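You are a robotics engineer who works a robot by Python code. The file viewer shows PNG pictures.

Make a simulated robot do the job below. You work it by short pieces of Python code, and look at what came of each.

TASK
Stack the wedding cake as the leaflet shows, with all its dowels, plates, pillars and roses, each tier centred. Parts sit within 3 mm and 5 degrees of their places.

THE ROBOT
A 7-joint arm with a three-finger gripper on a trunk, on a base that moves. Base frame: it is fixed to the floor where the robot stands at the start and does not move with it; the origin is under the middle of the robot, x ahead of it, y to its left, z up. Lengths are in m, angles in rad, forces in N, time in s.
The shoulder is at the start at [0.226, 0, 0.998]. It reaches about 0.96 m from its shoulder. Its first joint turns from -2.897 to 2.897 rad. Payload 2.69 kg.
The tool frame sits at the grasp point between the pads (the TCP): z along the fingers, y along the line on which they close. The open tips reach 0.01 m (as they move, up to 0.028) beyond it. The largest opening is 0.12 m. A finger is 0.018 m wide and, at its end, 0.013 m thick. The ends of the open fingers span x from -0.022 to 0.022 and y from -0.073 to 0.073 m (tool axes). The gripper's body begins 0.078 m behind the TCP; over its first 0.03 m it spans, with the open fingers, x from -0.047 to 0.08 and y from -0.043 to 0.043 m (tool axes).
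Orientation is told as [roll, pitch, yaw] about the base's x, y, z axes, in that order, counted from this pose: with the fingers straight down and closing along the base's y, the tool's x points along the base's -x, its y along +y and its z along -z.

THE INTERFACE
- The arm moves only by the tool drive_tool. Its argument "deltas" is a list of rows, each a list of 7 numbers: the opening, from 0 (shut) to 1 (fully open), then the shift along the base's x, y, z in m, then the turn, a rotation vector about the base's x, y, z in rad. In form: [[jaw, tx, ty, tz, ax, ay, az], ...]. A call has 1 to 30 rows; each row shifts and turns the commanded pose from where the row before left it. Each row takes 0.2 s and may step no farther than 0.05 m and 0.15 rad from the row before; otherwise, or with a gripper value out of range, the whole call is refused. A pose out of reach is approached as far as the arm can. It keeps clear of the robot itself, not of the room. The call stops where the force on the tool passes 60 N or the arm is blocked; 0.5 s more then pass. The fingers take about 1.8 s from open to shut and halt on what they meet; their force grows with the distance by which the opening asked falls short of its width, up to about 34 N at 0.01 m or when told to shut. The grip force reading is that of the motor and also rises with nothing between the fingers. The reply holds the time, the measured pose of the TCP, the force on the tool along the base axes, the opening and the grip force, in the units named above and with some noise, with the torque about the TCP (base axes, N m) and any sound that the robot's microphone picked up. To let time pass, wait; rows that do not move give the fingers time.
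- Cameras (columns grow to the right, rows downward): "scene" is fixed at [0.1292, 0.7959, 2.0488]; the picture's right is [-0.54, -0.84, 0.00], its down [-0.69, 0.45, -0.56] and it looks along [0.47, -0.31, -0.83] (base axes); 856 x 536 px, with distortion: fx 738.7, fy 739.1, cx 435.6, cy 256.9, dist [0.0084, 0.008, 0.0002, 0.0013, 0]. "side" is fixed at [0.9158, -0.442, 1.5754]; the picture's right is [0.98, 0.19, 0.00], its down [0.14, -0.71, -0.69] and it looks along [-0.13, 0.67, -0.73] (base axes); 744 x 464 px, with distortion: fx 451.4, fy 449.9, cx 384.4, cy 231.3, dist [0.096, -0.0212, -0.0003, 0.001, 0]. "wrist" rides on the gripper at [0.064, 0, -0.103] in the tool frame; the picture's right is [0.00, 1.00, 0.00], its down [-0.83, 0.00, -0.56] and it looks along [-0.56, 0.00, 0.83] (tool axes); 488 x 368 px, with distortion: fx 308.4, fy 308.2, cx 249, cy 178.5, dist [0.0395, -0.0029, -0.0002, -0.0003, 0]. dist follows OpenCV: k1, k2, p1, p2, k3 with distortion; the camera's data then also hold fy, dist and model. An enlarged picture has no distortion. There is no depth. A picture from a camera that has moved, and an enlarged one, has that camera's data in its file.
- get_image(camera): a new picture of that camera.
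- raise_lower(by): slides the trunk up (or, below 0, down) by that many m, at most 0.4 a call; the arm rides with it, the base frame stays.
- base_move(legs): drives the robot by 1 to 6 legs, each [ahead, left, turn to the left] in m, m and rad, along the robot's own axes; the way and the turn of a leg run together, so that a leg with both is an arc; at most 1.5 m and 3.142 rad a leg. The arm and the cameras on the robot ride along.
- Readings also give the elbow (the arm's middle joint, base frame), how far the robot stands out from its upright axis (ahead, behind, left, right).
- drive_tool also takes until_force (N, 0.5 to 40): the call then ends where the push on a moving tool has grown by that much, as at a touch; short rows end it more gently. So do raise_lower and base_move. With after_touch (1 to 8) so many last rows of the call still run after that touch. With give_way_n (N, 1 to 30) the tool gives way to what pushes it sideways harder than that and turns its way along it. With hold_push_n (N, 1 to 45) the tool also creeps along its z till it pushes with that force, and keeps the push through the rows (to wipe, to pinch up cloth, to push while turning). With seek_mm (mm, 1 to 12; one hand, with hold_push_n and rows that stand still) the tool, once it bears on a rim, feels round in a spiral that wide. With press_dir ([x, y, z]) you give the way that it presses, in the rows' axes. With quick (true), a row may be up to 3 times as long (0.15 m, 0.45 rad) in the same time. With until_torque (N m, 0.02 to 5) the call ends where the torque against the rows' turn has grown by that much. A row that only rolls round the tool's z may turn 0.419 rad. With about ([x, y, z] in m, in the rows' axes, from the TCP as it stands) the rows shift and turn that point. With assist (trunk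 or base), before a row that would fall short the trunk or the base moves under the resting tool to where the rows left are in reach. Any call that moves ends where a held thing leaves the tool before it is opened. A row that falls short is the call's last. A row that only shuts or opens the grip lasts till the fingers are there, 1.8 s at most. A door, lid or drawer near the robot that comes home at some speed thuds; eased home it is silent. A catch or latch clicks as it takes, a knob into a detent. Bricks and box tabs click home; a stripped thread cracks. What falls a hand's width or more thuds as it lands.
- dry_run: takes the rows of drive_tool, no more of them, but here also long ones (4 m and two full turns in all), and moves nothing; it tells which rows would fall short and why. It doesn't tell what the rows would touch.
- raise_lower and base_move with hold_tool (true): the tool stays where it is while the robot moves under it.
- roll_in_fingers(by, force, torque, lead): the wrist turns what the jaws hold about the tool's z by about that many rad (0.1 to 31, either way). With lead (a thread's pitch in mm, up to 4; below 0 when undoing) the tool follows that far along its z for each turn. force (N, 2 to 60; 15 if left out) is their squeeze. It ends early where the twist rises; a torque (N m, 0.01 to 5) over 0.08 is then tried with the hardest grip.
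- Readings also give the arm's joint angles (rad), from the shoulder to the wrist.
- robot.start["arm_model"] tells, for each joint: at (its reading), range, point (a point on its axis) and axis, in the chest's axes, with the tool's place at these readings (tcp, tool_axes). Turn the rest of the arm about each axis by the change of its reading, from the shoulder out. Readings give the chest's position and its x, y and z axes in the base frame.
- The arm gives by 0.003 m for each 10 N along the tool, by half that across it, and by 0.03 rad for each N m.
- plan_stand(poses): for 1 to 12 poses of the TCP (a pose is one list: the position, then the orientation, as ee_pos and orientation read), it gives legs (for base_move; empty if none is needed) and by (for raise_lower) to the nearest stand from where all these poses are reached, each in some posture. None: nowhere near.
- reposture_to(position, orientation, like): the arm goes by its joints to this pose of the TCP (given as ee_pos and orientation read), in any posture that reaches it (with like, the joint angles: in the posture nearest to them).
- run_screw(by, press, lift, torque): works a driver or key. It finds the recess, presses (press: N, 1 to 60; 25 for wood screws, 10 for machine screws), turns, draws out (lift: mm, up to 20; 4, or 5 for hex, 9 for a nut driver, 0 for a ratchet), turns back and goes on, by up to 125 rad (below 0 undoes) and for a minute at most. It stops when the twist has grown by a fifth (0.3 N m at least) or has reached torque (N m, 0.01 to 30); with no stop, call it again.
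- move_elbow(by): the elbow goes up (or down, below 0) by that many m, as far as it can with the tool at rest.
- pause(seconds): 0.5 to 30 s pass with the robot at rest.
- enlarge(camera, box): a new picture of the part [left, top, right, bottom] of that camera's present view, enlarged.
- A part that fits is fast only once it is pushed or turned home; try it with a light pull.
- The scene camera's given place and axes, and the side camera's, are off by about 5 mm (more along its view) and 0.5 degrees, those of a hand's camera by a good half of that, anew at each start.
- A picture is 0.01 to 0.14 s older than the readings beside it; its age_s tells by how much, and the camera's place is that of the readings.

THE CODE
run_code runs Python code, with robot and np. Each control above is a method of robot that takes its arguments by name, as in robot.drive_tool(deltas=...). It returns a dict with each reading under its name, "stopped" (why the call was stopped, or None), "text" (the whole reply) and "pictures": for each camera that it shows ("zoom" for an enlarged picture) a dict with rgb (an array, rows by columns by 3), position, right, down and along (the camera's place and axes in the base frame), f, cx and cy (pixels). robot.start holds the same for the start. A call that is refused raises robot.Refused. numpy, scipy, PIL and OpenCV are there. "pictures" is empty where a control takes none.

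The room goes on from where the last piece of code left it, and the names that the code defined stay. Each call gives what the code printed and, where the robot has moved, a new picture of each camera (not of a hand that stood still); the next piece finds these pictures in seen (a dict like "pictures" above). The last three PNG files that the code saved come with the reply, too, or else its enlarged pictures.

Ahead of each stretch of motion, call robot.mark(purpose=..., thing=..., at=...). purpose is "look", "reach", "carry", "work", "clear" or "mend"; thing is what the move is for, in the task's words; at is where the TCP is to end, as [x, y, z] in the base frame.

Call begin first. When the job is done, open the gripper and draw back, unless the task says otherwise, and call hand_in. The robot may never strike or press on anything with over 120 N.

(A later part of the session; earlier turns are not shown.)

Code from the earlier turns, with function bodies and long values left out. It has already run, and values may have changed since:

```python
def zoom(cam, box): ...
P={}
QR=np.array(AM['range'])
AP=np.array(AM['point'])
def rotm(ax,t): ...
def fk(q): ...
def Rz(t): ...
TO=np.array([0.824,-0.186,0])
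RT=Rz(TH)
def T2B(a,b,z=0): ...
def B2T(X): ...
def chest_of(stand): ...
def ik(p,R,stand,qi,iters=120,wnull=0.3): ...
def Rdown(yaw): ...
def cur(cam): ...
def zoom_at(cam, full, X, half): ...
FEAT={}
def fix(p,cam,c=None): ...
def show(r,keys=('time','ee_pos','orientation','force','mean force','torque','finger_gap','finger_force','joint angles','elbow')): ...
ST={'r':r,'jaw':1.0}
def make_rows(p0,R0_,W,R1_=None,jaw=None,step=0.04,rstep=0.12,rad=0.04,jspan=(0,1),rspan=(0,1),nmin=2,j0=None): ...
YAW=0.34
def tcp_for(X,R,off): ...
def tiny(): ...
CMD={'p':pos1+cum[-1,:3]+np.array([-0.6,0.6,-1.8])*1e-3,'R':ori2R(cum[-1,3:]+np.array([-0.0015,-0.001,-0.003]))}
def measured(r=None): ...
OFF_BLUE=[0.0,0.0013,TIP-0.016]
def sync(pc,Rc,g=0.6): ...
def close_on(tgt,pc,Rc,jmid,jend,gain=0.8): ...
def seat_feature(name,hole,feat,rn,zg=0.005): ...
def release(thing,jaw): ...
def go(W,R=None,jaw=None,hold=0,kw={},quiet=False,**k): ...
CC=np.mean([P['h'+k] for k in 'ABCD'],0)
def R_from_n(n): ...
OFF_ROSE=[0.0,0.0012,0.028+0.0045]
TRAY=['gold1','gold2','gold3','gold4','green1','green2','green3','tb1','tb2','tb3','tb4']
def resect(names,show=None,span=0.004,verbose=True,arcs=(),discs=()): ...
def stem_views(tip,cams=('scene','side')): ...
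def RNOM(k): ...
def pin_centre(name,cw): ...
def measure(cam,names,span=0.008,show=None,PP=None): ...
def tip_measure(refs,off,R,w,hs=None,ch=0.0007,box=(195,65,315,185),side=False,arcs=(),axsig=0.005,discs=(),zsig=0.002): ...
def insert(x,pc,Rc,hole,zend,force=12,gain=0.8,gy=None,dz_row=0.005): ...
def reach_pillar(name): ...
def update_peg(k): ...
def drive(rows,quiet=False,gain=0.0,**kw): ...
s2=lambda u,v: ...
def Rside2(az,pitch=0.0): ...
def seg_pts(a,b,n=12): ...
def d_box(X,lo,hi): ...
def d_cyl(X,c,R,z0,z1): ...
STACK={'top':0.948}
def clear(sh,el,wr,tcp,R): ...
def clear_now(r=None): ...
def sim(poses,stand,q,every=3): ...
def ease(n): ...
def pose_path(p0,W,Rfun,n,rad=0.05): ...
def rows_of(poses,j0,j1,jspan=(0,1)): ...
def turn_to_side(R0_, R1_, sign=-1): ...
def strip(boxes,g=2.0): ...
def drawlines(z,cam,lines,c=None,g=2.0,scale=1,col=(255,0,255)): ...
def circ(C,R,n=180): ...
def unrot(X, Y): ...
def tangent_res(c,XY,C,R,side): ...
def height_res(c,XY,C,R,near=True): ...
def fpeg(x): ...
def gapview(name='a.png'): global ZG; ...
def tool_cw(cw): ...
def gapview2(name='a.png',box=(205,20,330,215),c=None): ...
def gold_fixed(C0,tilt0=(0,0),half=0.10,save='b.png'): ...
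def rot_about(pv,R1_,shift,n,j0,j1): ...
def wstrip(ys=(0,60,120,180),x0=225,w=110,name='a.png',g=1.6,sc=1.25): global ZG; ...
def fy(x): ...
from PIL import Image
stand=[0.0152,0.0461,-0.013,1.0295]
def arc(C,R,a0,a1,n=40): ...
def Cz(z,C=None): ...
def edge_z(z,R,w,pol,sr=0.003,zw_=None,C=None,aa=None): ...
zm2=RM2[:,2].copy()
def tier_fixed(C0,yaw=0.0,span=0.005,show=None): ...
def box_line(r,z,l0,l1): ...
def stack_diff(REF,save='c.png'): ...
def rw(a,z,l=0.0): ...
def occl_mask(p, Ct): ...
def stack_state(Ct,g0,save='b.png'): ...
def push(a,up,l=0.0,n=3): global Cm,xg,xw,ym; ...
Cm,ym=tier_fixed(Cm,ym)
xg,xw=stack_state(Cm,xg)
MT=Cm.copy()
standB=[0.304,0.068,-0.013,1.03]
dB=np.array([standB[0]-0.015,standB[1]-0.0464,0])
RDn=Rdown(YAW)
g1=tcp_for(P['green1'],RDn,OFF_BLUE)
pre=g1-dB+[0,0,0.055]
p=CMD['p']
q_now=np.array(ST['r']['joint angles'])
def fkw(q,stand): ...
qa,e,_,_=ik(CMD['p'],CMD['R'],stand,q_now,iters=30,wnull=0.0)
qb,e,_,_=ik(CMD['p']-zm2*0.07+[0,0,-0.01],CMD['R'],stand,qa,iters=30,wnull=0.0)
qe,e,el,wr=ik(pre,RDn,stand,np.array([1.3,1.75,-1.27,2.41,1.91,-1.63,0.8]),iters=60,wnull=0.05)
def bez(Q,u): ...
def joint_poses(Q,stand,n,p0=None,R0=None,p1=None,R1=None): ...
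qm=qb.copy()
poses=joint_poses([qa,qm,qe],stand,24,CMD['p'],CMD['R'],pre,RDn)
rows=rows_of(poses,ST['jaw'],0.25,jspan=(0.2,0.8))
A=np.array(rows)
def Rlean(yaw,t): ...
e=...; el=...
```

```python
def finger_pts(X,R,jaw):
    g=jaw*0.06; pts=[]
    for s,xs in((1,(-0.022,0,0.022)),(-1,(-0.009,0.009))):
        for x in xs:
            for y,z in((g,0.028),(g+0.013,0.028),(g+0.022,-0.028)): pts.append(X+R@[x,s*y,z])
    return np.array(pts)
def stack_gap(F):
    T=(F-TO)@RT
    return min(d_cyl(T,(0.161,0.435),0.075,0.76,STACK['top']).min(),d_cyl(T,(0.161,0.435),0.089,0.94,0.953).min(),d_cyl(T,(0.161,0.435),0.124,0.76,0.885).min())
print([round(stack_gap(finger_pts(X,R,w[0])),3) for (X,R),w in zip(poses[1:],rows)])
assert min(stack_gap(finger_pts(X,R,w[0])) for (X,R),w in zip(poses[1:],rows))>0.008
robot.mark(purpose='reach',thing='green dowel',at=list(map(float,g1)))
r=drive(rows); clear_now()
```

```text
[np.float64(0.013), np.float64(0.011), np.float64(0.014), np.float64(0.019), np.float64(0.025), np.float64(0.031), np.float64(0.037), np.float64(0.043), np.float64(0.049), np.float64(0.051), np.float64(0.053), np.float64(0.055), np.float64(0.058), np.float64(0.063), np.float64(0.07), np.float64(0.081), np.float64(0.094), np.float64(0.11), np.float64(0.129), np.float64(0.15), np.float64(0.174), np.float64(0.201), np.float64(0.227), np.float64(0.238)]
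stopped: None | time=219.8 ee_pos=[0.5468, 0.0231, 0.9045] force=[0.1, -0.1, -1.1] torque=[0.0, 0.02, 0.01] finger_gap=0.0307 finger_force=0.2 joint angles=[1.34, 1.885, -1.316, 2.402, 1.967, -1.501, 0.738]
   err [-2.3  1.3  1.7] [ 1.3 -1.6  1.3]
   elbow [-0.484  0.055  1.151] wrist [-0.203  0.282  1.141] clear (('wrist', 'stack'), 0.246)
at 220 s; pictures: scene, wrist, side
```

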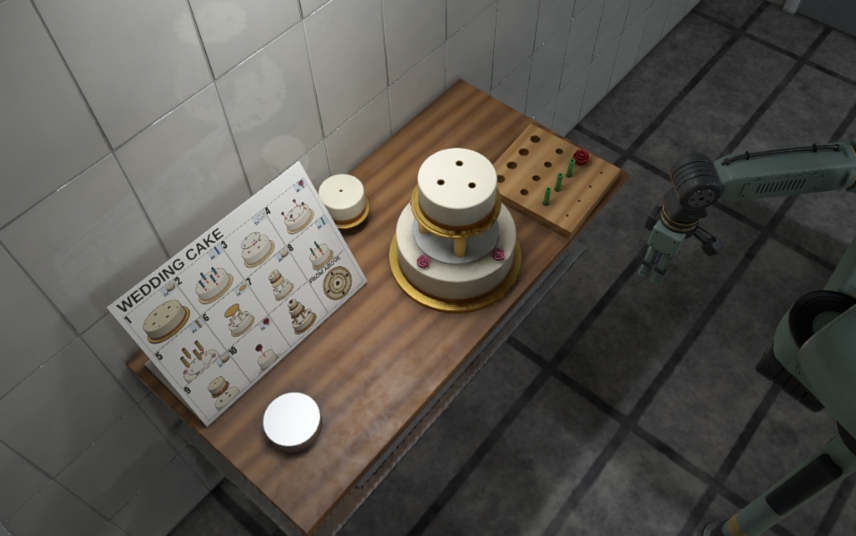

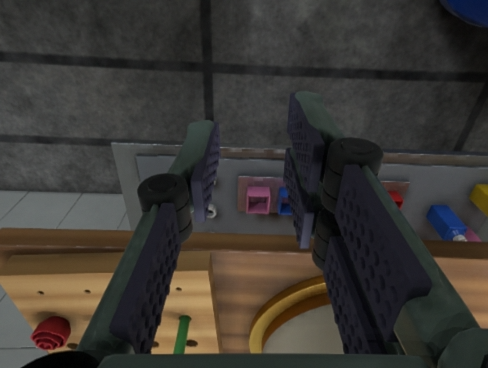

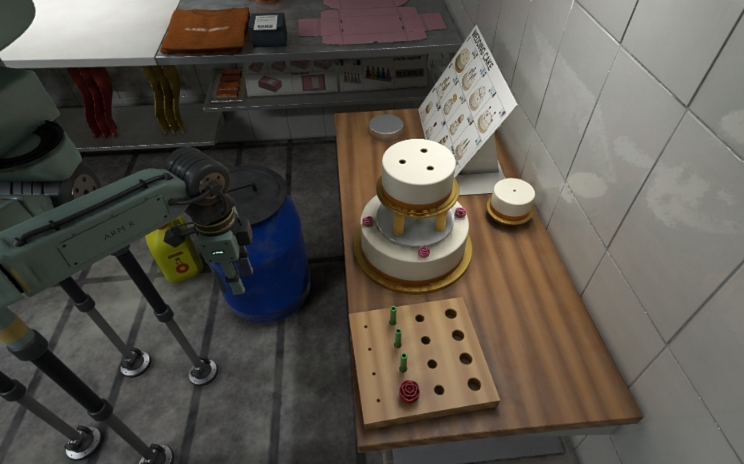

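```python
for c,f in(('scene','a.png'),('side','b.png')):
    z=zoom_at(c,fix(cur(c),c),T2B(0.40,0.56,0.84),0.13)
    L=[[T2B(a,0.60,0.76) for a in np.linspace(0.25,0.5,26)],[T2B(0.49,b,0.76) for b in np.linspace(0.35,0.7,36)],circ(np.r_[P['top'][:2],0.8503],0.0435,60),circ(np.r_[P['top'][:2],0.7945],0.0555,60),[T2B(0.267+0.143*t,0.60,0.76+0.263*t) for t in np.linspace(0,1,30)]]
    im=drawlines(z,c,L,g=1.5,scale=1.5 if c=='side' else 1.3); Image.fromarray(im).save(f)
print(B2T(P['top']))
```

```text
[0.4141 0.504  0.8503]
at 220 s; pictures: a.png, b.png
```

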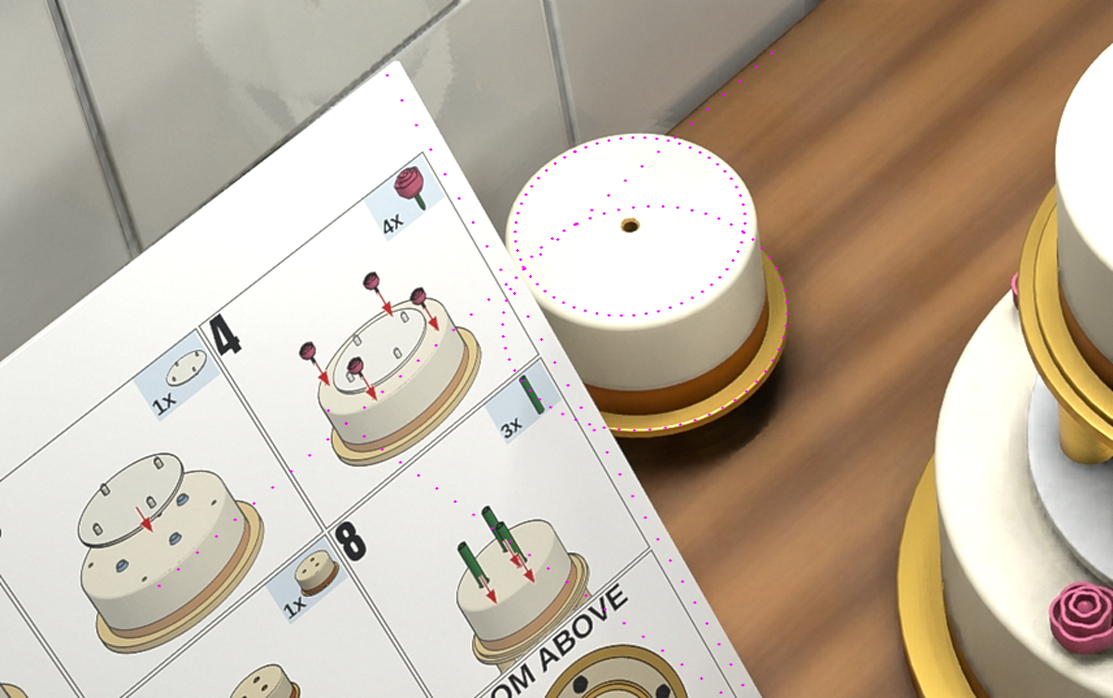

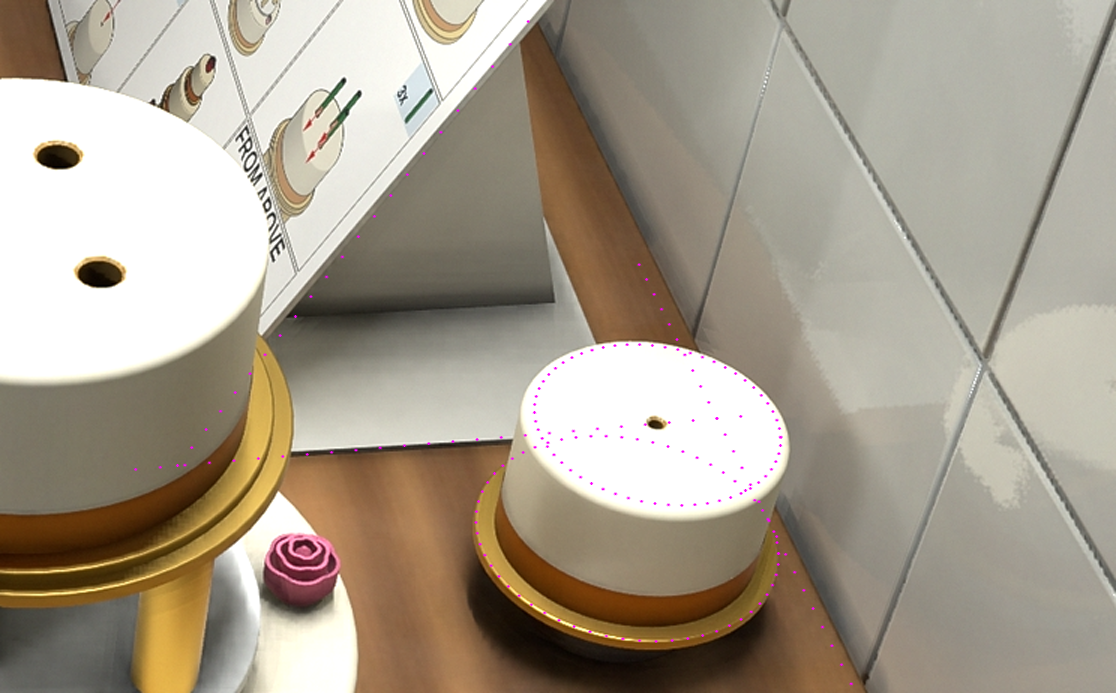

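```python
h=ST['r']['robot x, y, heading'][2]
l1=Rz(-h)@(g1+[0,0,0.055]-measured()[0])
r=robot.base_move(legs=[[float(l1[0]),float(l1[1]),0]]); ST['r']=r
show(r,('time','ee_pos','orientation','force','robot x, y, heading','chest position','joint angles'))
CMD['p'],CMD['R']=measured(); clear_now()
print(TRAY)
cw,pc,Rc=resect(TRAY,show='a.png'); print(np.round((g1-pc)*1e3,1))
```

```text
stopped: None | time=222.0 ee_pos=[0.839, 0.044, 0.9029] orientation=[0.002, -0.002, 0.34] force=[-0.3, -0.6, -0.2] robot x, y, heading=[0.311, 0.0697, -0.016] chest position=[0.4336, 0.0672, 1.0299] joint angles=[1.339, 1.885, -1.319, 2.403, 1.965, -1.499, 0.738]
   elbow [-0.196 -0.013  1.149] wrist [0.085 0.214 1.138] clear (('wrist', 'stack'), 0.085)
['green1', 'green2', 'green3', 'tb1', 'tb2', 'tb3', 'tb4', 'tp1', 'tp2', 'tp3']
resect ['green2', 'green3', 'tb1', 'tb3', 'tb4'] edges 0 [ 1.3 -0.6 -0.3  1.1  0.5  1. ] res 0.05 tool [0.8383 0.0445 0.9036] [ 0.0028 -0.0003  0.3428]
[ -0.6  -0.6 -56.3]
at 222 s; pictures: scene, wrist, side, a.png
```

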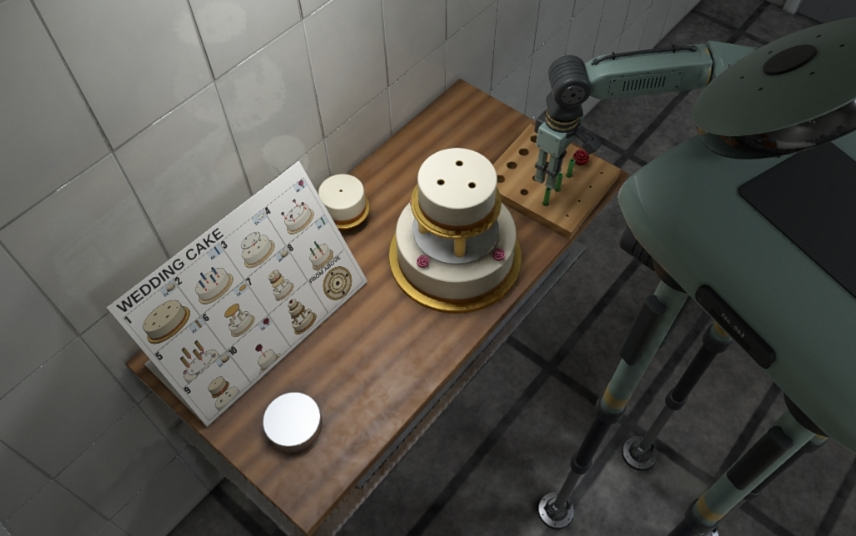

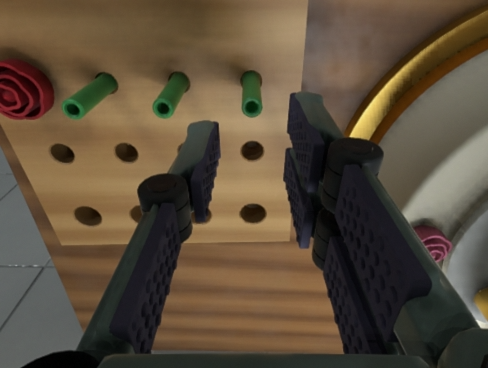

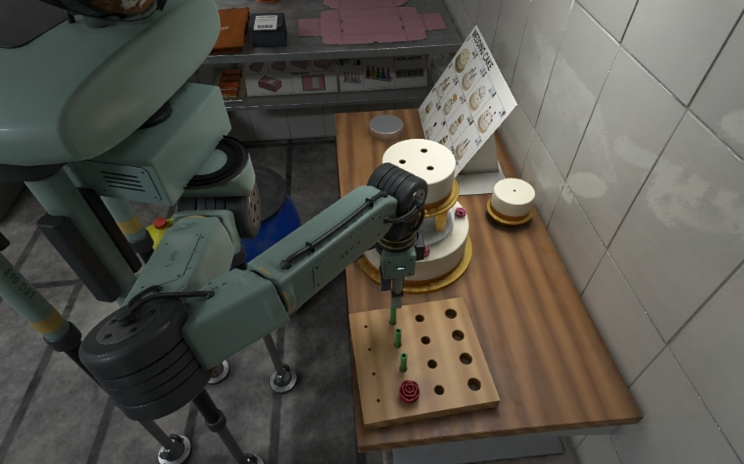

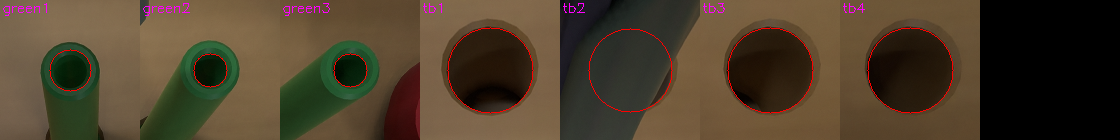

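```python
standB=[0.311,0.0697,-0.016,1.03]
sync(pc,Rc,1.0)
r=go([g1],RDn)
cw,pc,Rc=resect(TRAY); print(np.round((g1-pc)*1e3,1)); tiny()
```

```text
stopped: None | time=222.9 ee_pos=[0.8392, 0.0425, 0.8493] force=[0.0, -0.1, 0.3] torque=[0.02, 0.01, 0.02] finger_gap=0.0307 finger_force=0.1 joint angles=[1.314, 1.836, -1.48, 2.443, 1.812, -1.422, 0.771]
   err [ 2.5 -1.   2.5] [2.6 0.4 4.3]
resect ['green2', 'green3', 'tb1', 'tb3', 'tb4'] edges 0 [ 1.8 -1.7 -0.4  0.9 -1.   2. ] res 0.09 tool [0.8389 0.0443 0.8497] [0.0031 0.0003 0.3435]
[-1.2 -0.4 -2.4]
at 223 s; pictures: scene, wrist, side, t.png
```

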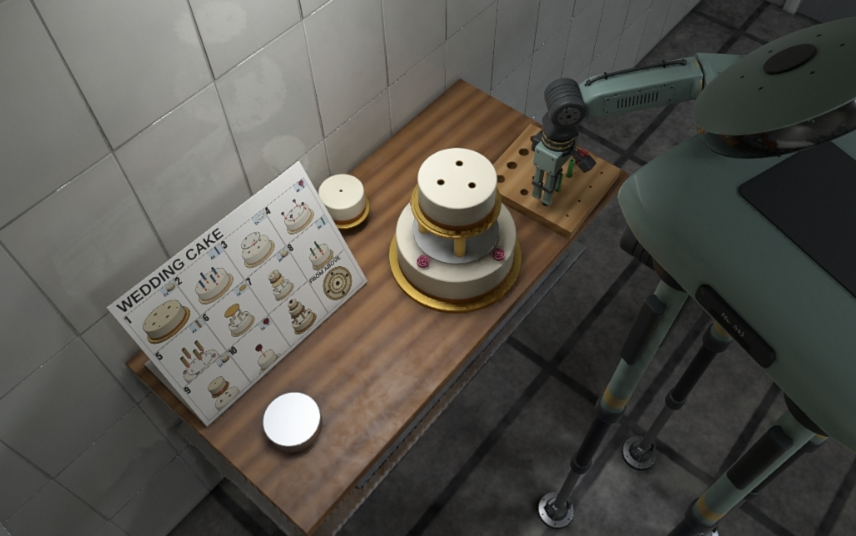

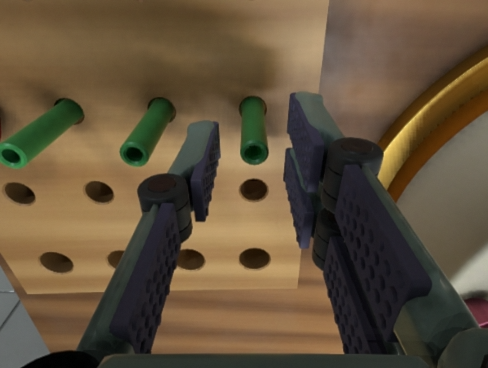

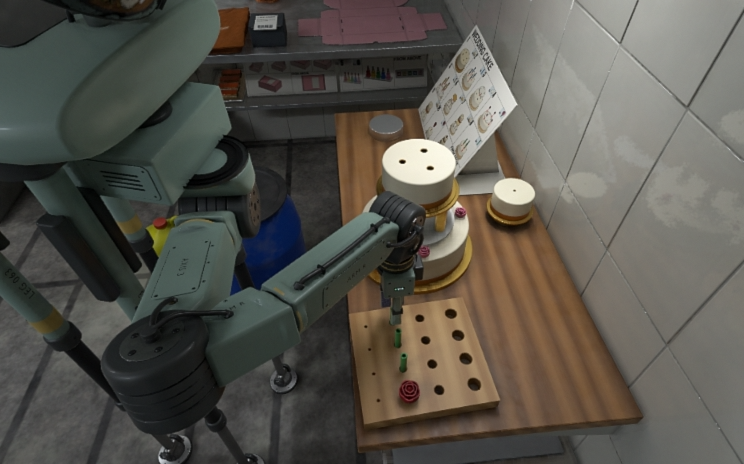

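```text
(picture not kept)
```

```python
r=close_on(g1,pc,Rc,0.19,0.05)
OFF_GTIP=[0,0.0013,0.0095+0.0718]
def plan_carry(hole,hover=0.010,ztrav=1.124,rad=(0.11,0.013)):
    p=CMD['p']; tgt=tcp_for(P[hole]+[0,0,hover],RDn,OFF_GTIP)
    return [[p[0],p[1],ztrav],[tgt[0],tgt[1],ztrav],tgt],list(rad),tgt
W,rad,tgt=plan_carry('mC')
rows=make_rows(CMD['p'],CMD['R'],W,RDn,rad=rad)
print(robot.dry_run(deltas=rows)['text'])
X=CMD['p']+np.cumsum(np.array(rows)[:,1:4],0)
print([(round(np.linalg.norm((x-CC)[:2]),3),round(x[2]-0.0813,3)) for x in X])
```

```text
stopped: None | time=224.6 ee_pos=[0.841, 0.0433, 0.8469] force=[-0.2, 0.0, -0.2] torque=[-0.08, 0.0, 0.03] finger_gap=0.0094 finger_force=20.3 joint angles=[1.318, 1.834, -1.487, 2.45, 1.803, -1.421, 0.773]
   err [ 2.3 -0.   0.5] [ 1.1 -1.1  0.8]
every row is in reach
[(np.float64(0.233), np.float64(0.779)), (np.float64(0.233), np.float64(0.811)), (np.float64(0.233), np.float64(0.849)), (np.float64(0.233), np.float64(0.887)), (np.float64(0.233), np.float64(0.925)), (np.float64(0.231), np.float64(0.963)), (np.float64(0.218), np.float64(0.999)), (np.float64(0.192), np.float64(1.026)), (np.float64(0.157), np.float64(1.04)), (np.float64(0.119), np.float64(1.043)), (np.float64(0.081), np.float64(1.043)), (np.float64(0.043), np.float64(1.043)), (np.float64(0.007), np.float64(1.043)), (np.float64(0.028), np.float64(1.041)), (np.float64(0.033), np.float64(1.03))]
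at 225 s; pictures: scene, wrist, side
```

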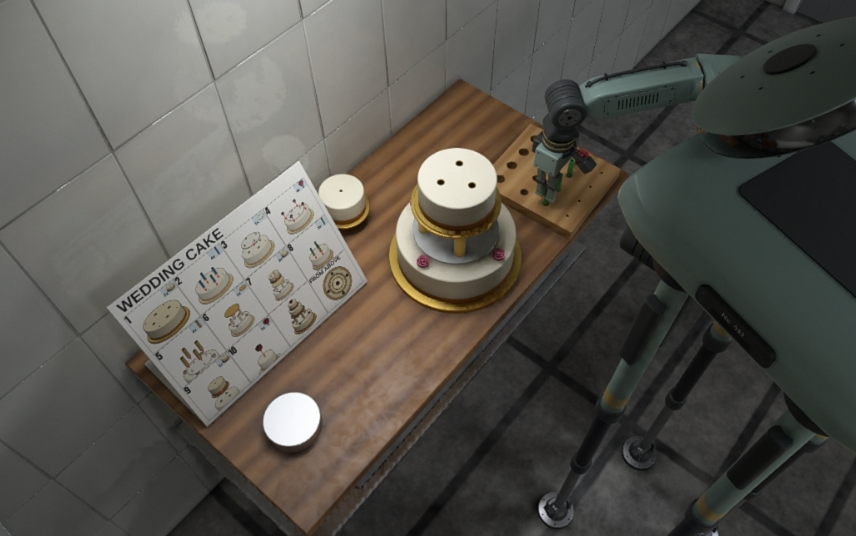

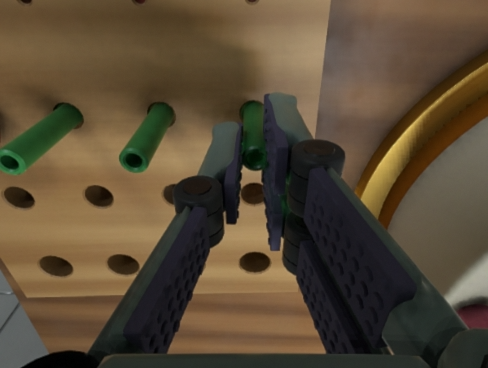

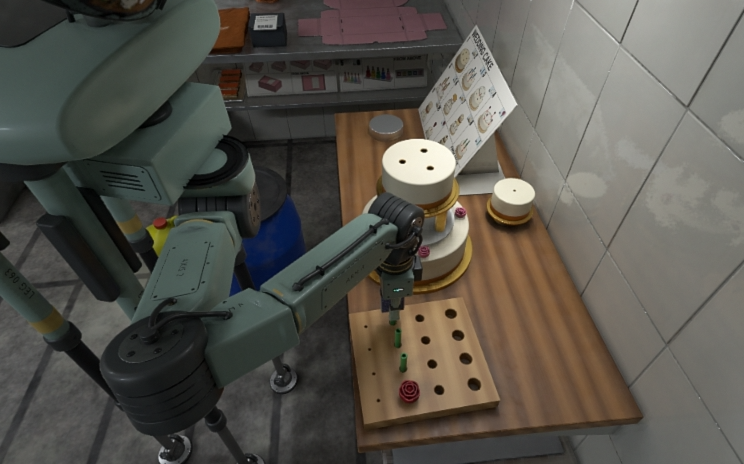

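```python
robot.mark(purpose='carry',thing='green dowel',at=[float(tgt[0]),float(tgt[1]),float(MT[2]+0.031)])
r=go(W,RDn,rad=rad); clear_now()
WG=(-1,1.6,-0.6)
x,pc,Rc=tip_measure(['mA','mB'],OFF_GTIP,0.006,WG,side=True,arcs=['mC'])
print('tip - hole',np.round((x[:3]-P['mC'])*1e3,1))
```

```text
stopped: None | time=228.1 ee_pos=[0.8518, 0.3086, 1.1056] force=[0.6, -0.4, 0.9] torque=[0.01, 0.01, -0.02] finger_gap=0.0094 finger_force=20.2 joint angles=[0.403, 2.073, -1.098, 1.778, 2.19, -1.869, 1.243]
   err [-1.1 -0.4 -4.6] [-4.7  0.7  3.3]
   elbow [0.05  0.147 1.219] wrist [0.176 0.462 1.343] clear (('wrist', 'stack'), 0.148)
resect ['mA', 'mB', 'mC'] edges 0 [-1.  -1.3  0.8  0.7 -1.   1.5] res 0.09 tool [0.8521 0.3081 1.1055] [-0.0046  0.0027  0.3423]
tip [0.8518 0.3099 1.0234 0.0019 0.0062] fit 0.04 in tool [-0.5  2.2 82.1]
tip - hole [-0.9 -0.7  3.8]
at 228 s; pictures: scene, wrist, side, a.png
```

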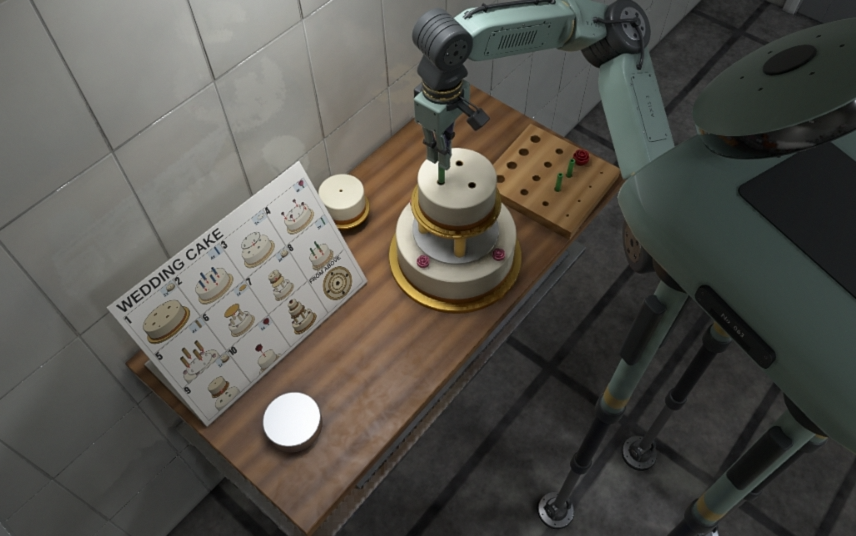

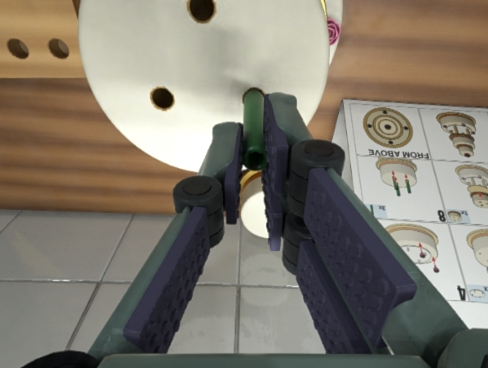

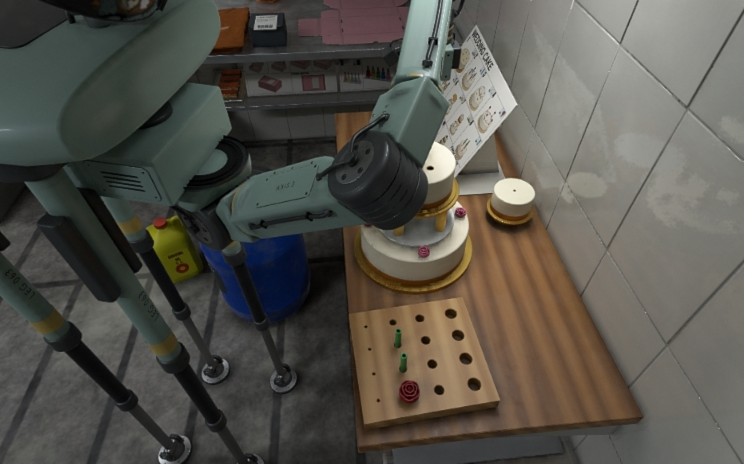

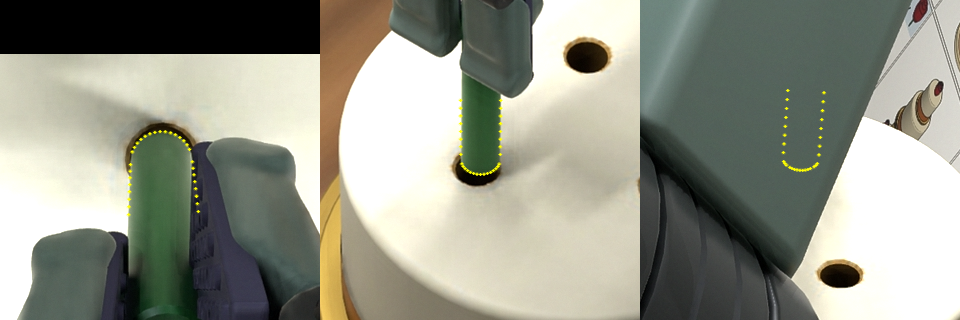

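```python
sync(pc,Rc,0.6); j=ST['jaw']; d=(P['mC']-x[:3])*0.75
rr=np.array([0.004,-0.0015,0])
rows=[[j,float(d[0]*0.7),float(d[1]*0.7),-0.001,0,0,0],[j,float(d[0]*0.3),float(d[1]*0.3),-0.002,0,0,0],[j,0,0,-0.003,0,0,0]]+[[j,0,0,-0.0045,0,0,0]]*4
r=drive(rows,until_force=5)
def tier_shift(names,cam='scene'):
    m=measure(cam,names,span=0.003)
    print('  shift',{k:np.round((o['C']-P[k])[:2]*1e3,2).tolist() for k,o in m.items() if o['e']<0.00015})
tier_shift(['mA','mB'])
cw,pc2,Rc2=resect(['mA','mB'],arcs=['mC'])
def axis_at(pc,Rc,z,off=(-0.0005,0.0022)):
    a=pc+Rc@np.array([off[0],off[1],0.082]); return a+Rc[:,2]*(z-a[2])/Rc[2,2]
print('axis - hole',np.round((axis_at(pc2,Rc2,MT[2])-P['mC'])*1e3,1))
z=zoom_at('scene',fix(cur('scene'),'scene'),P['mC'],0.03); zw=zoom('wrist',[195,85,315,175])
Image.fromarray(np.hstack([z['rgb'][80:450,230:630],zw['rgb'][:370] if zw['rgb'].shape[0]>=370 else np.pad(zw['rgb'],((0,370-zw['rgb'].shape[0]),(0,0),(0,0)))]).astype('uint8')).save('a.png')
```

```text
stopped: None | time=230.0 ee_pos=[0.8533, 0.3084, 1.0855] force=[-0.7, 0.2, 0.0] torque=[0.03, 0.0, 0.02] finger_gap=0.0094 finger_force=20.0 joint angles=[0.41, 2.044, -1.119, 1.829, 2.164, -1.838, 1.258]
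   err [-0.2 -0.3  1.2] [-0.8 -0.2  1.4]
  shift {'mA': [0.07, 0.02], 'mB': [0.05, 0.06]}
resect ['mA', 'mB', 'mC'] edges 0 [-0.7 -0.3 -0.5  0.3 -1.2  1.4] res 0.06 tool [0.8526 0.3083 1.0844] [-0.0036  0.0025  0.3422]
axis - hole [-0.5 -0.3 -0. ]
at 230 s; pictures: scene, wrist, side, a.png
```

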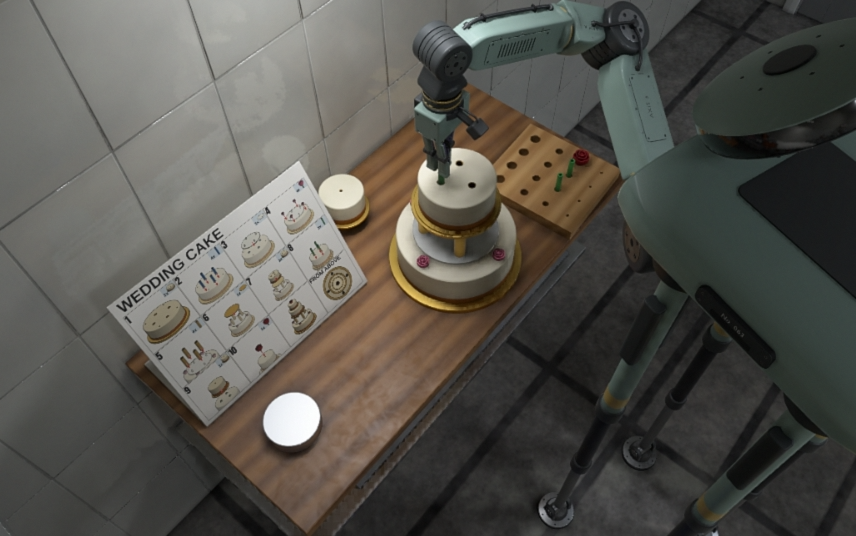

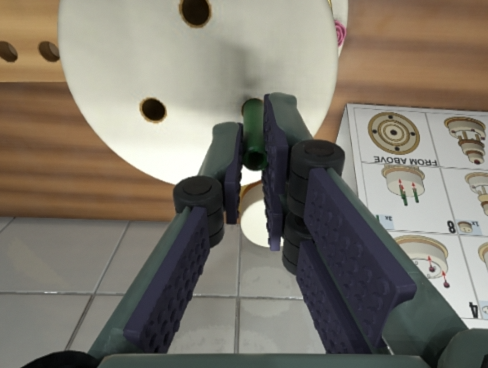

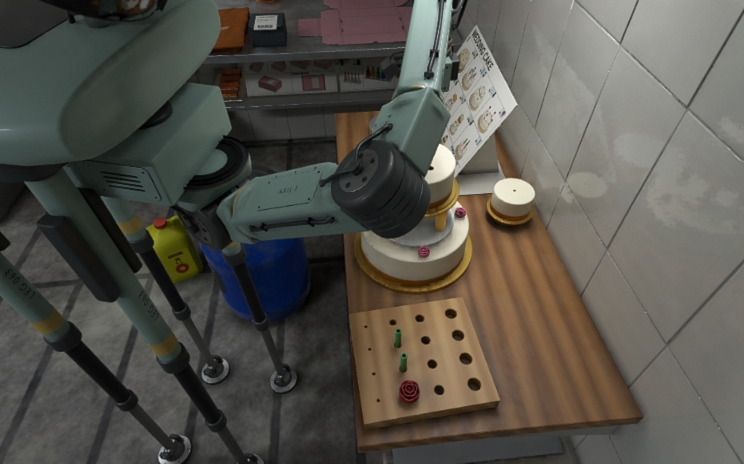

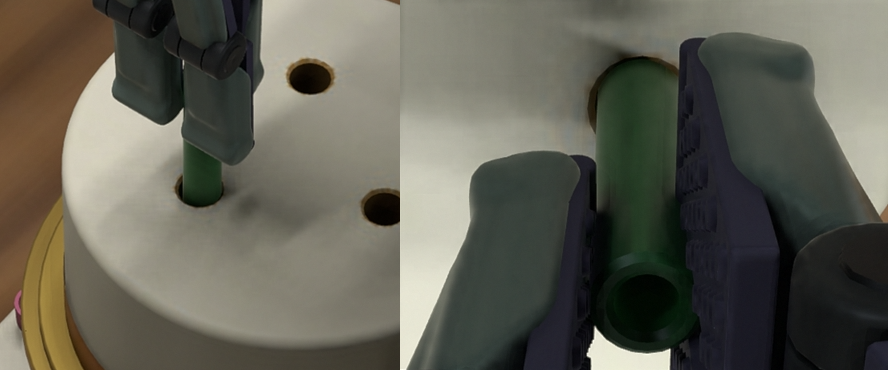

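```python
dz=MT[2]+0.0325-pc2[2]
rows=[[j,0.0002,0.0001,dz/7,0,0,0]]*2+[[j,0,0,dz/7,0,0,0]]*5
r=drive(rows,until_force=5); tier_shift(['mA','mB'])
r=release('green dowel',0.25); tier_shift(['mA','mB'])
cw,pc,Rc=resect(['mA','mB'])
z=zoom_at('scene',fix(cur('scene'),'scene'),P['mC'],0.03); zw=zoom('wrist',[195,85,315,175])
Image.fromarray(np.hstack([z['rgb'][80:450,230:630],zw['rgb'][:370] if zw['rgb'].shape[0]>=370 else np.pad(zw['rgb'],((0,370-zw['rgb'].shape[0]),(0,0),(0,0)))]).astype('uint8')).save('a.png')
```

```text
stopped: None | time=231.8 ee_pos=[0.8548, 0.3096, 1.0535] force=[-0.4, -0.7, -0.4] torque=[0.01, 0.04, 0.02] finger_gap=0.0094 finger_force=20.2 joint angles=[0.415, 1.998, -1.157, 1.89, 2.121, -1.792, 1.276]
   err [0.7 0.4 2.2] [0.6 2.5 1.5]
  shift {'mA': [0.17, 0.06], 'mB': [0.11, 0.1]}
stopped: None | time=232.5 ee_pos=[0.8548, 0.3095, 1.0535] force=[0.3, -0.5, 0.4] mean force=[-0.31, -0.19, -0.55] torque=[0.0, -0.02, 0.02] finger_gap=0.0294 finger_force=0.0 joint angles=[0.415, 1.998, -1.157, 1.89, 2.121, -1.792, 1.276]
   err [0.7 0.3 2.2] [0.5 2.1 1.3]
  shift {'mA': [0.05, 0.05], 'mB': [0.05, 0.1]}
resect ['mA', 'mB'] edges 0 [-0.8 -0.8  1.2  0.4 -0.6  0.7] res 0.05 tool [0.8542 0.3089 1.0519] [-0.0015  0.0039  0.3429]
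at 233 s; pictures: scene, wrist, side, a.png
```

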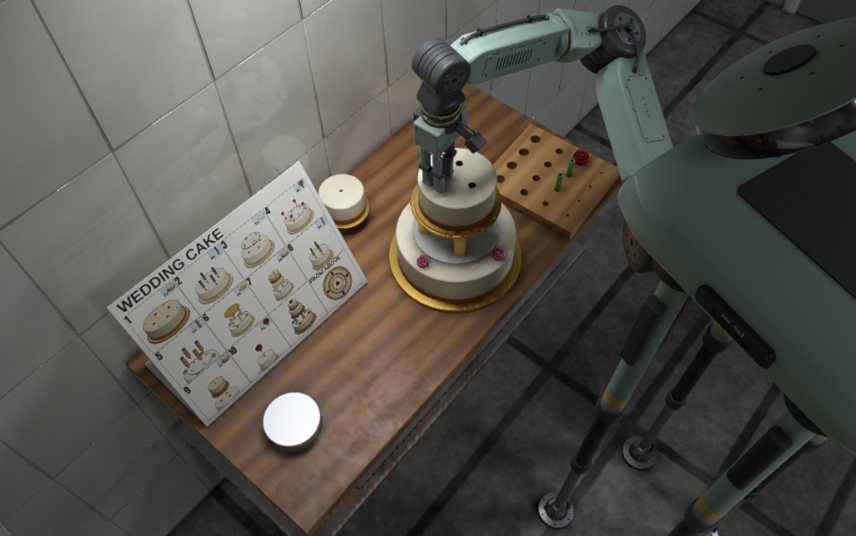

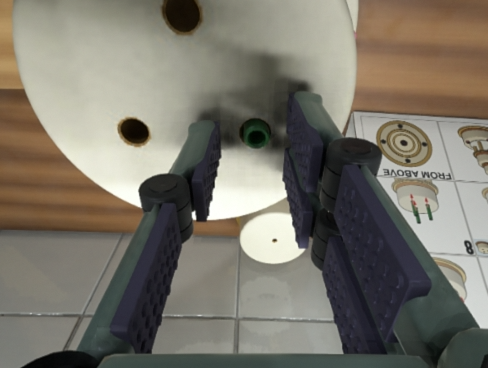

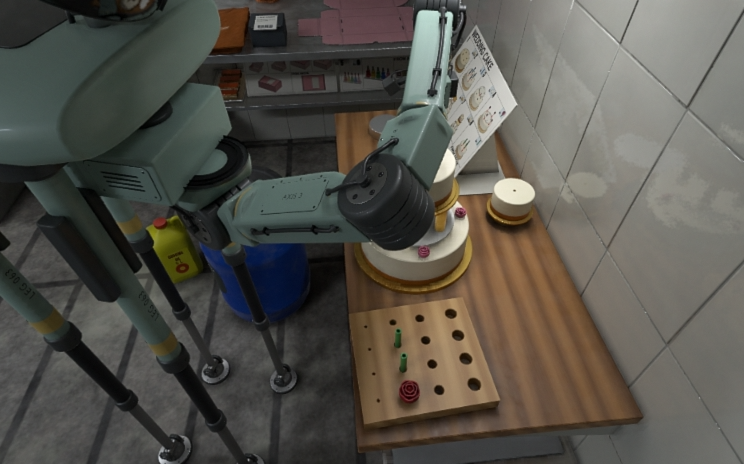

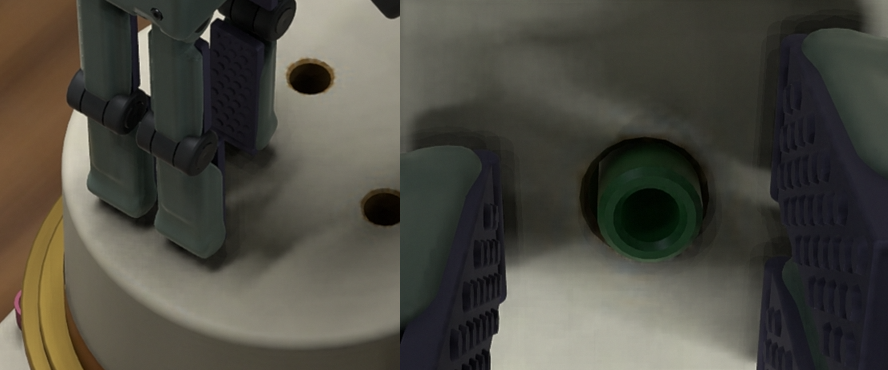

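```python
def reach_green(name):
    tgt=tcp_for(P[name],RDn,OFF_BLUE); p=CMD['p']
    robot.mark(purpose='reach',thing='green dowel',at=list(map(float,tgt)))
    r=go([[p[0],p[1],1.08],[tgt[0],tgt[1],1.08],tgt],RDn,jaw=0.25,rad=[0.02,0.12]); clear_now()
    return tgt
sync(pc,Rc,0.5)
g2=reach_green('green2')
TRAY=[k for k in TRAY if k!='green1']
cw,pc,Rc=resect(TRAY); print(np.round((g2-pc)*1e3,1))
seat_feature('gC','mC',FEAT['green2'],0.00333)
tiny()
```

```text
stopped: None | time=235.9 ee_pos=[0.8573, -0.0016, 0.8494] force=[0.0, 0.0, 0.3] torque=[0.0, 0.03, -0.02] finger_gap=0.0294 finger_force=0.0 joint angles=[1.391, 1.653, -1.436, 2.381, 1.721, -1.602, 0.653]
   err [2.2 1.4 1.8] [-0.4 -3.9 -4.1]
   elbow [-0.216 -0.032  1.068] wrist [0.086 0.167 1.085] clear (('wrist', 'greens'), 0.075)
resect ['green3', 'tb4'] edges 0 [ 0.6 -2.  -0.5  0.1 -1.1  0.2] res 0.04 tool [ 0.8555 -0.0014  0.8481] [-0.0027 -0.0034  0.3358]
[-0.3 -1.4 -0.8]
gC proud [0.1 0.2 4.5] 3.28 0.05
at 236 s; pictures: scene, wrist, side, t.png
```

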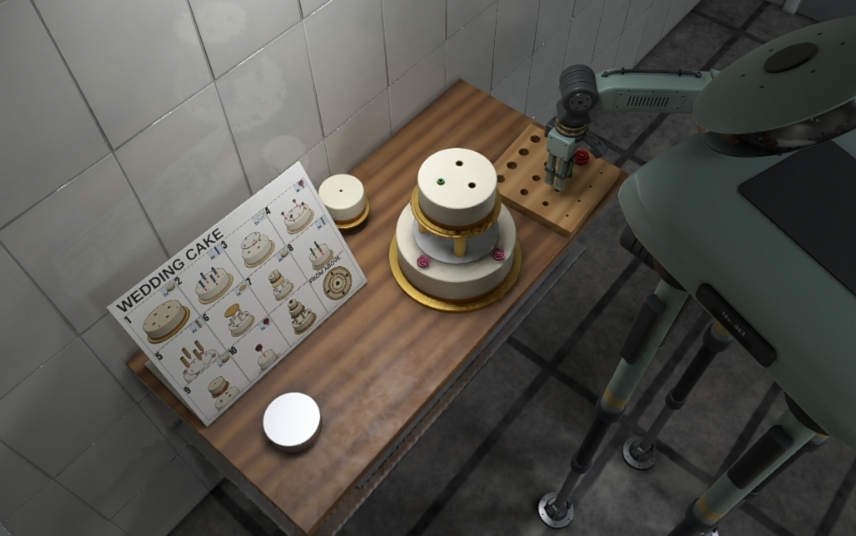

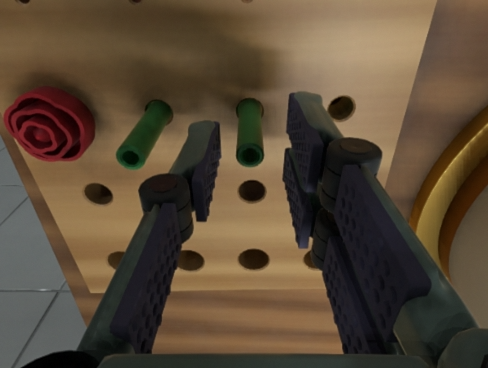

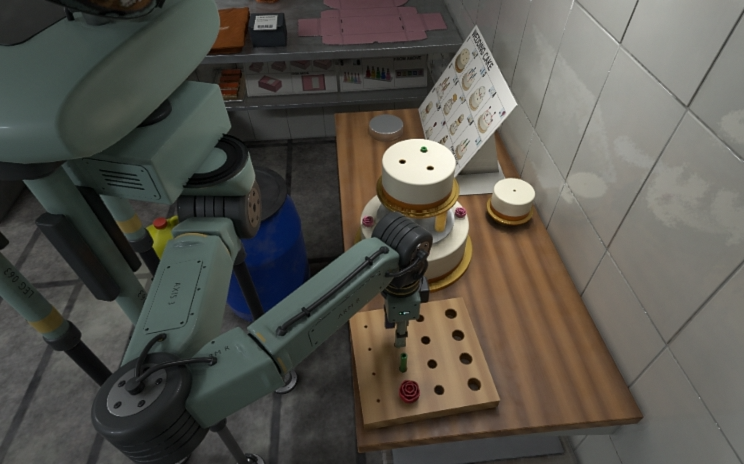

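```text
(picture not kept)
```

```python
r=close_on(g2,pc,Rc,0.19,0.05,gain=0.7)
assert 0.007<r['finger_gap']<0.012
W,rad,tgt=plan_carry('mA',hover=0.012,ztrav=1.127)
robot.mark(purpose='carry',thing='green dowel',at=[float(tgt[0]),float(tgt[1]),float(MT[2]+0.032)])
r=go(W,RDn,rad=rad); clear_now()
x,pc,Rc=tip_measure(['gC','mB'],OFF_GTIP,0.006,WG,arcs=['mA'])
print('tip - hole',np.round((x[:3]-P['mA'])*1e3,1))
```

```text
stopped: None | time=236.8 ee_pos=[0.8575, -0.0026, 0.8496] force=[-0.6, 0.0, 0.0] torque=[0.05, 0.01, 0.01] finger_gap=0.0099 finger_force=12.9 joint angles=[1.395, 1.651, -1.44, 2.381, 1.717, -1.6, 0.649]
   err [2.6 0.2 2.1] [ 1.2 -3.1 -3.4]
stopped: None | time=240.3 ee_pos=[0.8723, 0.2553, 1.1166] force=[0.0, 0.4, 0.6] torque=[-0.03, 0.01, -0.02] finger_gap=0.0099 finger_force=12.8 joint angles=[0.553, 2.063, -1.047, 1.803, 2.199, -1.899, 1.145]
   err [-1.2  0.3  3.7] [-1.5 -4.2 -4.9]
   elbow [0.022 0.11  1.217] wrist [0.177 0.407 1.352] clear (('wrist', 'stack'), 0.156)
resect ['gC', 'mB', 'mA'] edges 0 [-1.2 -0.3  2.   0.1 -2.3  0.6] res 0.46 tool [0.8707 0.2552 1.1146] [-0.0043 -0.0039  0.334 ]
tip [ 0.8704  0.2563  1.0314 -0.0037  0.0146] fit 0.09 in tool [ 0.3  1.4 83.1]
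tip - hole [-1.2 -0.5 11.9]
at 240 s; pictures: scene, wrist, side, a.png
```

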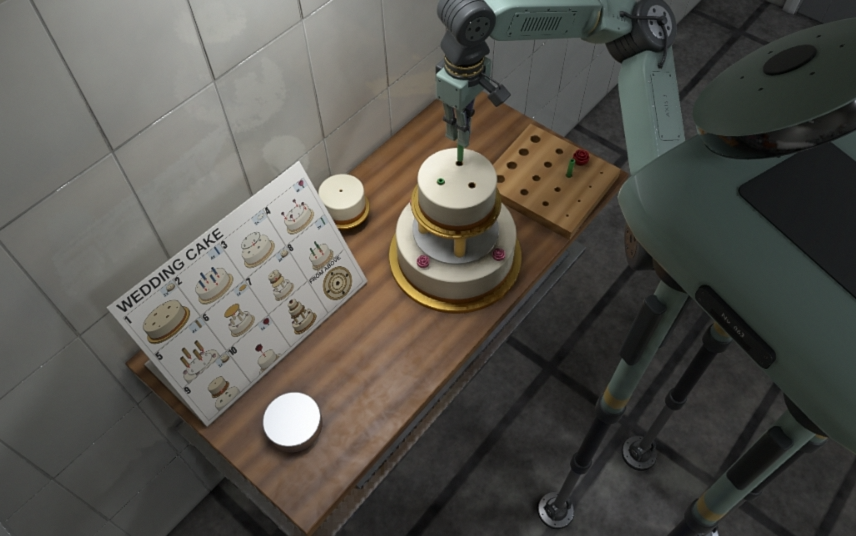

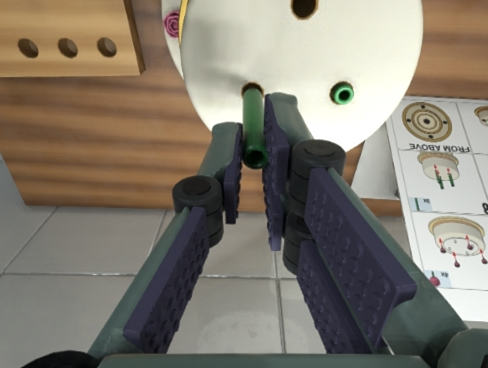

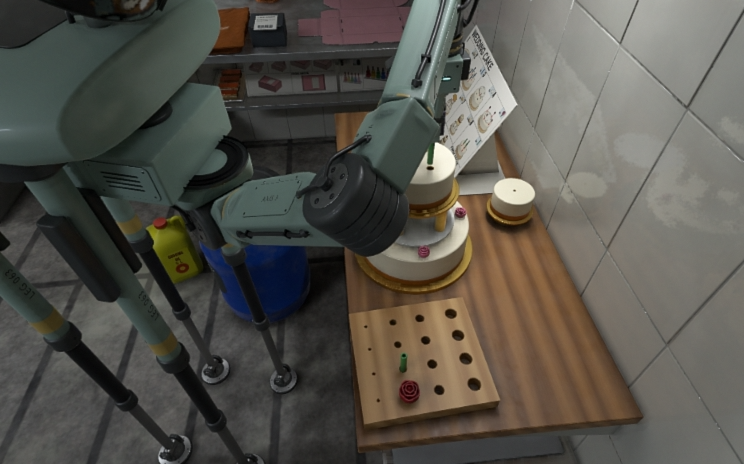

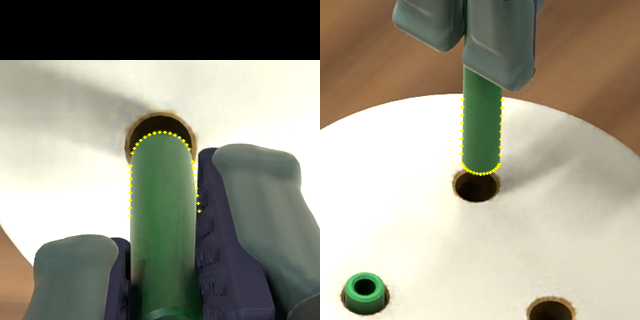

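```python
x,pc,Rc=tip_measure(['gC'],OFF_GTIP,0.006,WG,arcs=['mA'],side=True,axsig=0.01)
print('tip - hole',np.round((x[:3]-P['mA'])*1e3,1))
def feed(x,pc,Rc,hole,gain=(0.6,0.8),gt=0.7,depth=None):
    sync(pc,Rc,0.6); j=ST['jaw']; d=(P[hole]-x[:3]); h=-d[2]; d=d[:2]*np.array(gain)
    rv=np.array([x[4],-x[3],0])*gt; s=-np.array([x[3],x[4]])*gt*(pc[2]-x[2]); d=d+s
    rows=[[j,float(d[0]*0.7),float(d[1]*0.7),-float(min(0.25*h,0.003)),*map(float,rv*0.7)],[j,float(d[0]*0.3),float(d[1]*0.3),-float(min(0.4*h,0.0045)),*map(float,rv*0.3)]]
    dz=(MT[2]+0.0325-pc[2]) if depth is None else -(h+depth)
    rest=dz-rows[0][3]-rows[1][3]; n=int(np.ceil(-rest/0.0048)); rows+=[[j,0,0,float(rest/n),0,0,0]]*n
    return drive(rows,until_force=5)
```

```text
resect ['gC', 'mA'] edges 0 [-1.3 -0.7  3.6  0.1 -1.3 -0.1] res 0.07 tool [0.8713 0.2555 1.1131] [-0.0038 -0.0039  0.3351]
tip [ 0.8703  0.2563  1.0316 -0.0022  0.0131] fit 0.11 in tool [ 0.9  1.5 81.4]
tip - hole [-1.3 -0.4 12.1]
at 240 s; pictures: a.png
```

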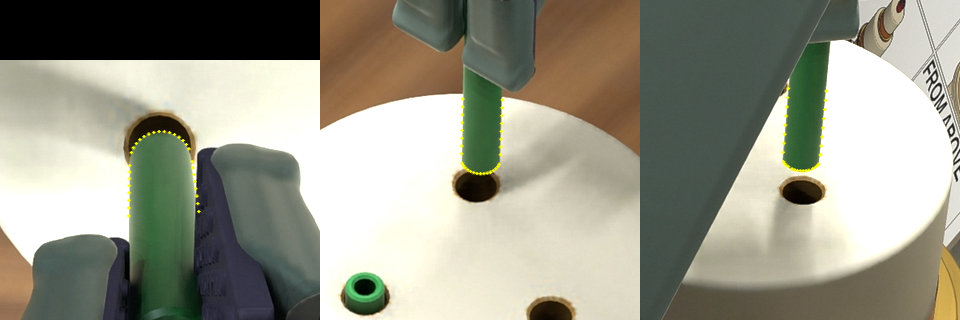

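```python
r=feed(x,pc,Rc,'mA',gain=(0.7,0.8))
tier_shift(['gC','mB'])
cw,pc,Rc=resect(['gC']); 
if r['stopped'] is None and abs(pc[2]-MT[2]-0.0325)<0.005:
    r=release('green dowel',0.25); tier_shift(['gC','mB'])
zw=zoom('wrist',[195,85,315,175])
```

```text
stopped: None | time=243.4 ee_pos=[0.8717, 0.2554, 1.0525] force=[0.1, 0.4, -0.6] torque=[0.0, 0.04, 0.02] finger_gap=0.0097 finger_force=13.2 joint angles=[0.581, 1.963, -1.11, 1.943, 2.119, -1.806, 1.18]
   err [-0.1 -0.4  0.3] [ 2.6 -0.9 -0.9]
  shift {'gC': [-0.02, 0.01], 'mB': [0.11, 0.04]}
resect ['gC'] edges 0 [-0.  -1.  -0.1  0.5  0.  -0.2] res 0.01 tool [0.8725 0.2535 1.0514] [ 0.0089 -0.0052  0.3374]
stopped: None | time=244.2 ee_pos=[0.8717, 0.2554, 1.0525] force=[0.0, -0.4, -0.1] mean force=[0.14, 0.13, -0.05] torque=[-0.02, -0.01, -0.01] finger_gap=0.03 finger_force=0.0 joint angles=[0.581, 1.963, -1.11, 1.943, 2.119, -1.806, 1.18]
   err [-0.1 -0.4  0.3] [ 2.8 -0.9 -0.9]
  shift {'gC': [-0.02, 0.0], 'mB': [0.07, 0.06]}
at 244 s; pictures: scene, wrist, side, 1511_zoom.png, 1512_zoom.png, 1514_zoom.png
```

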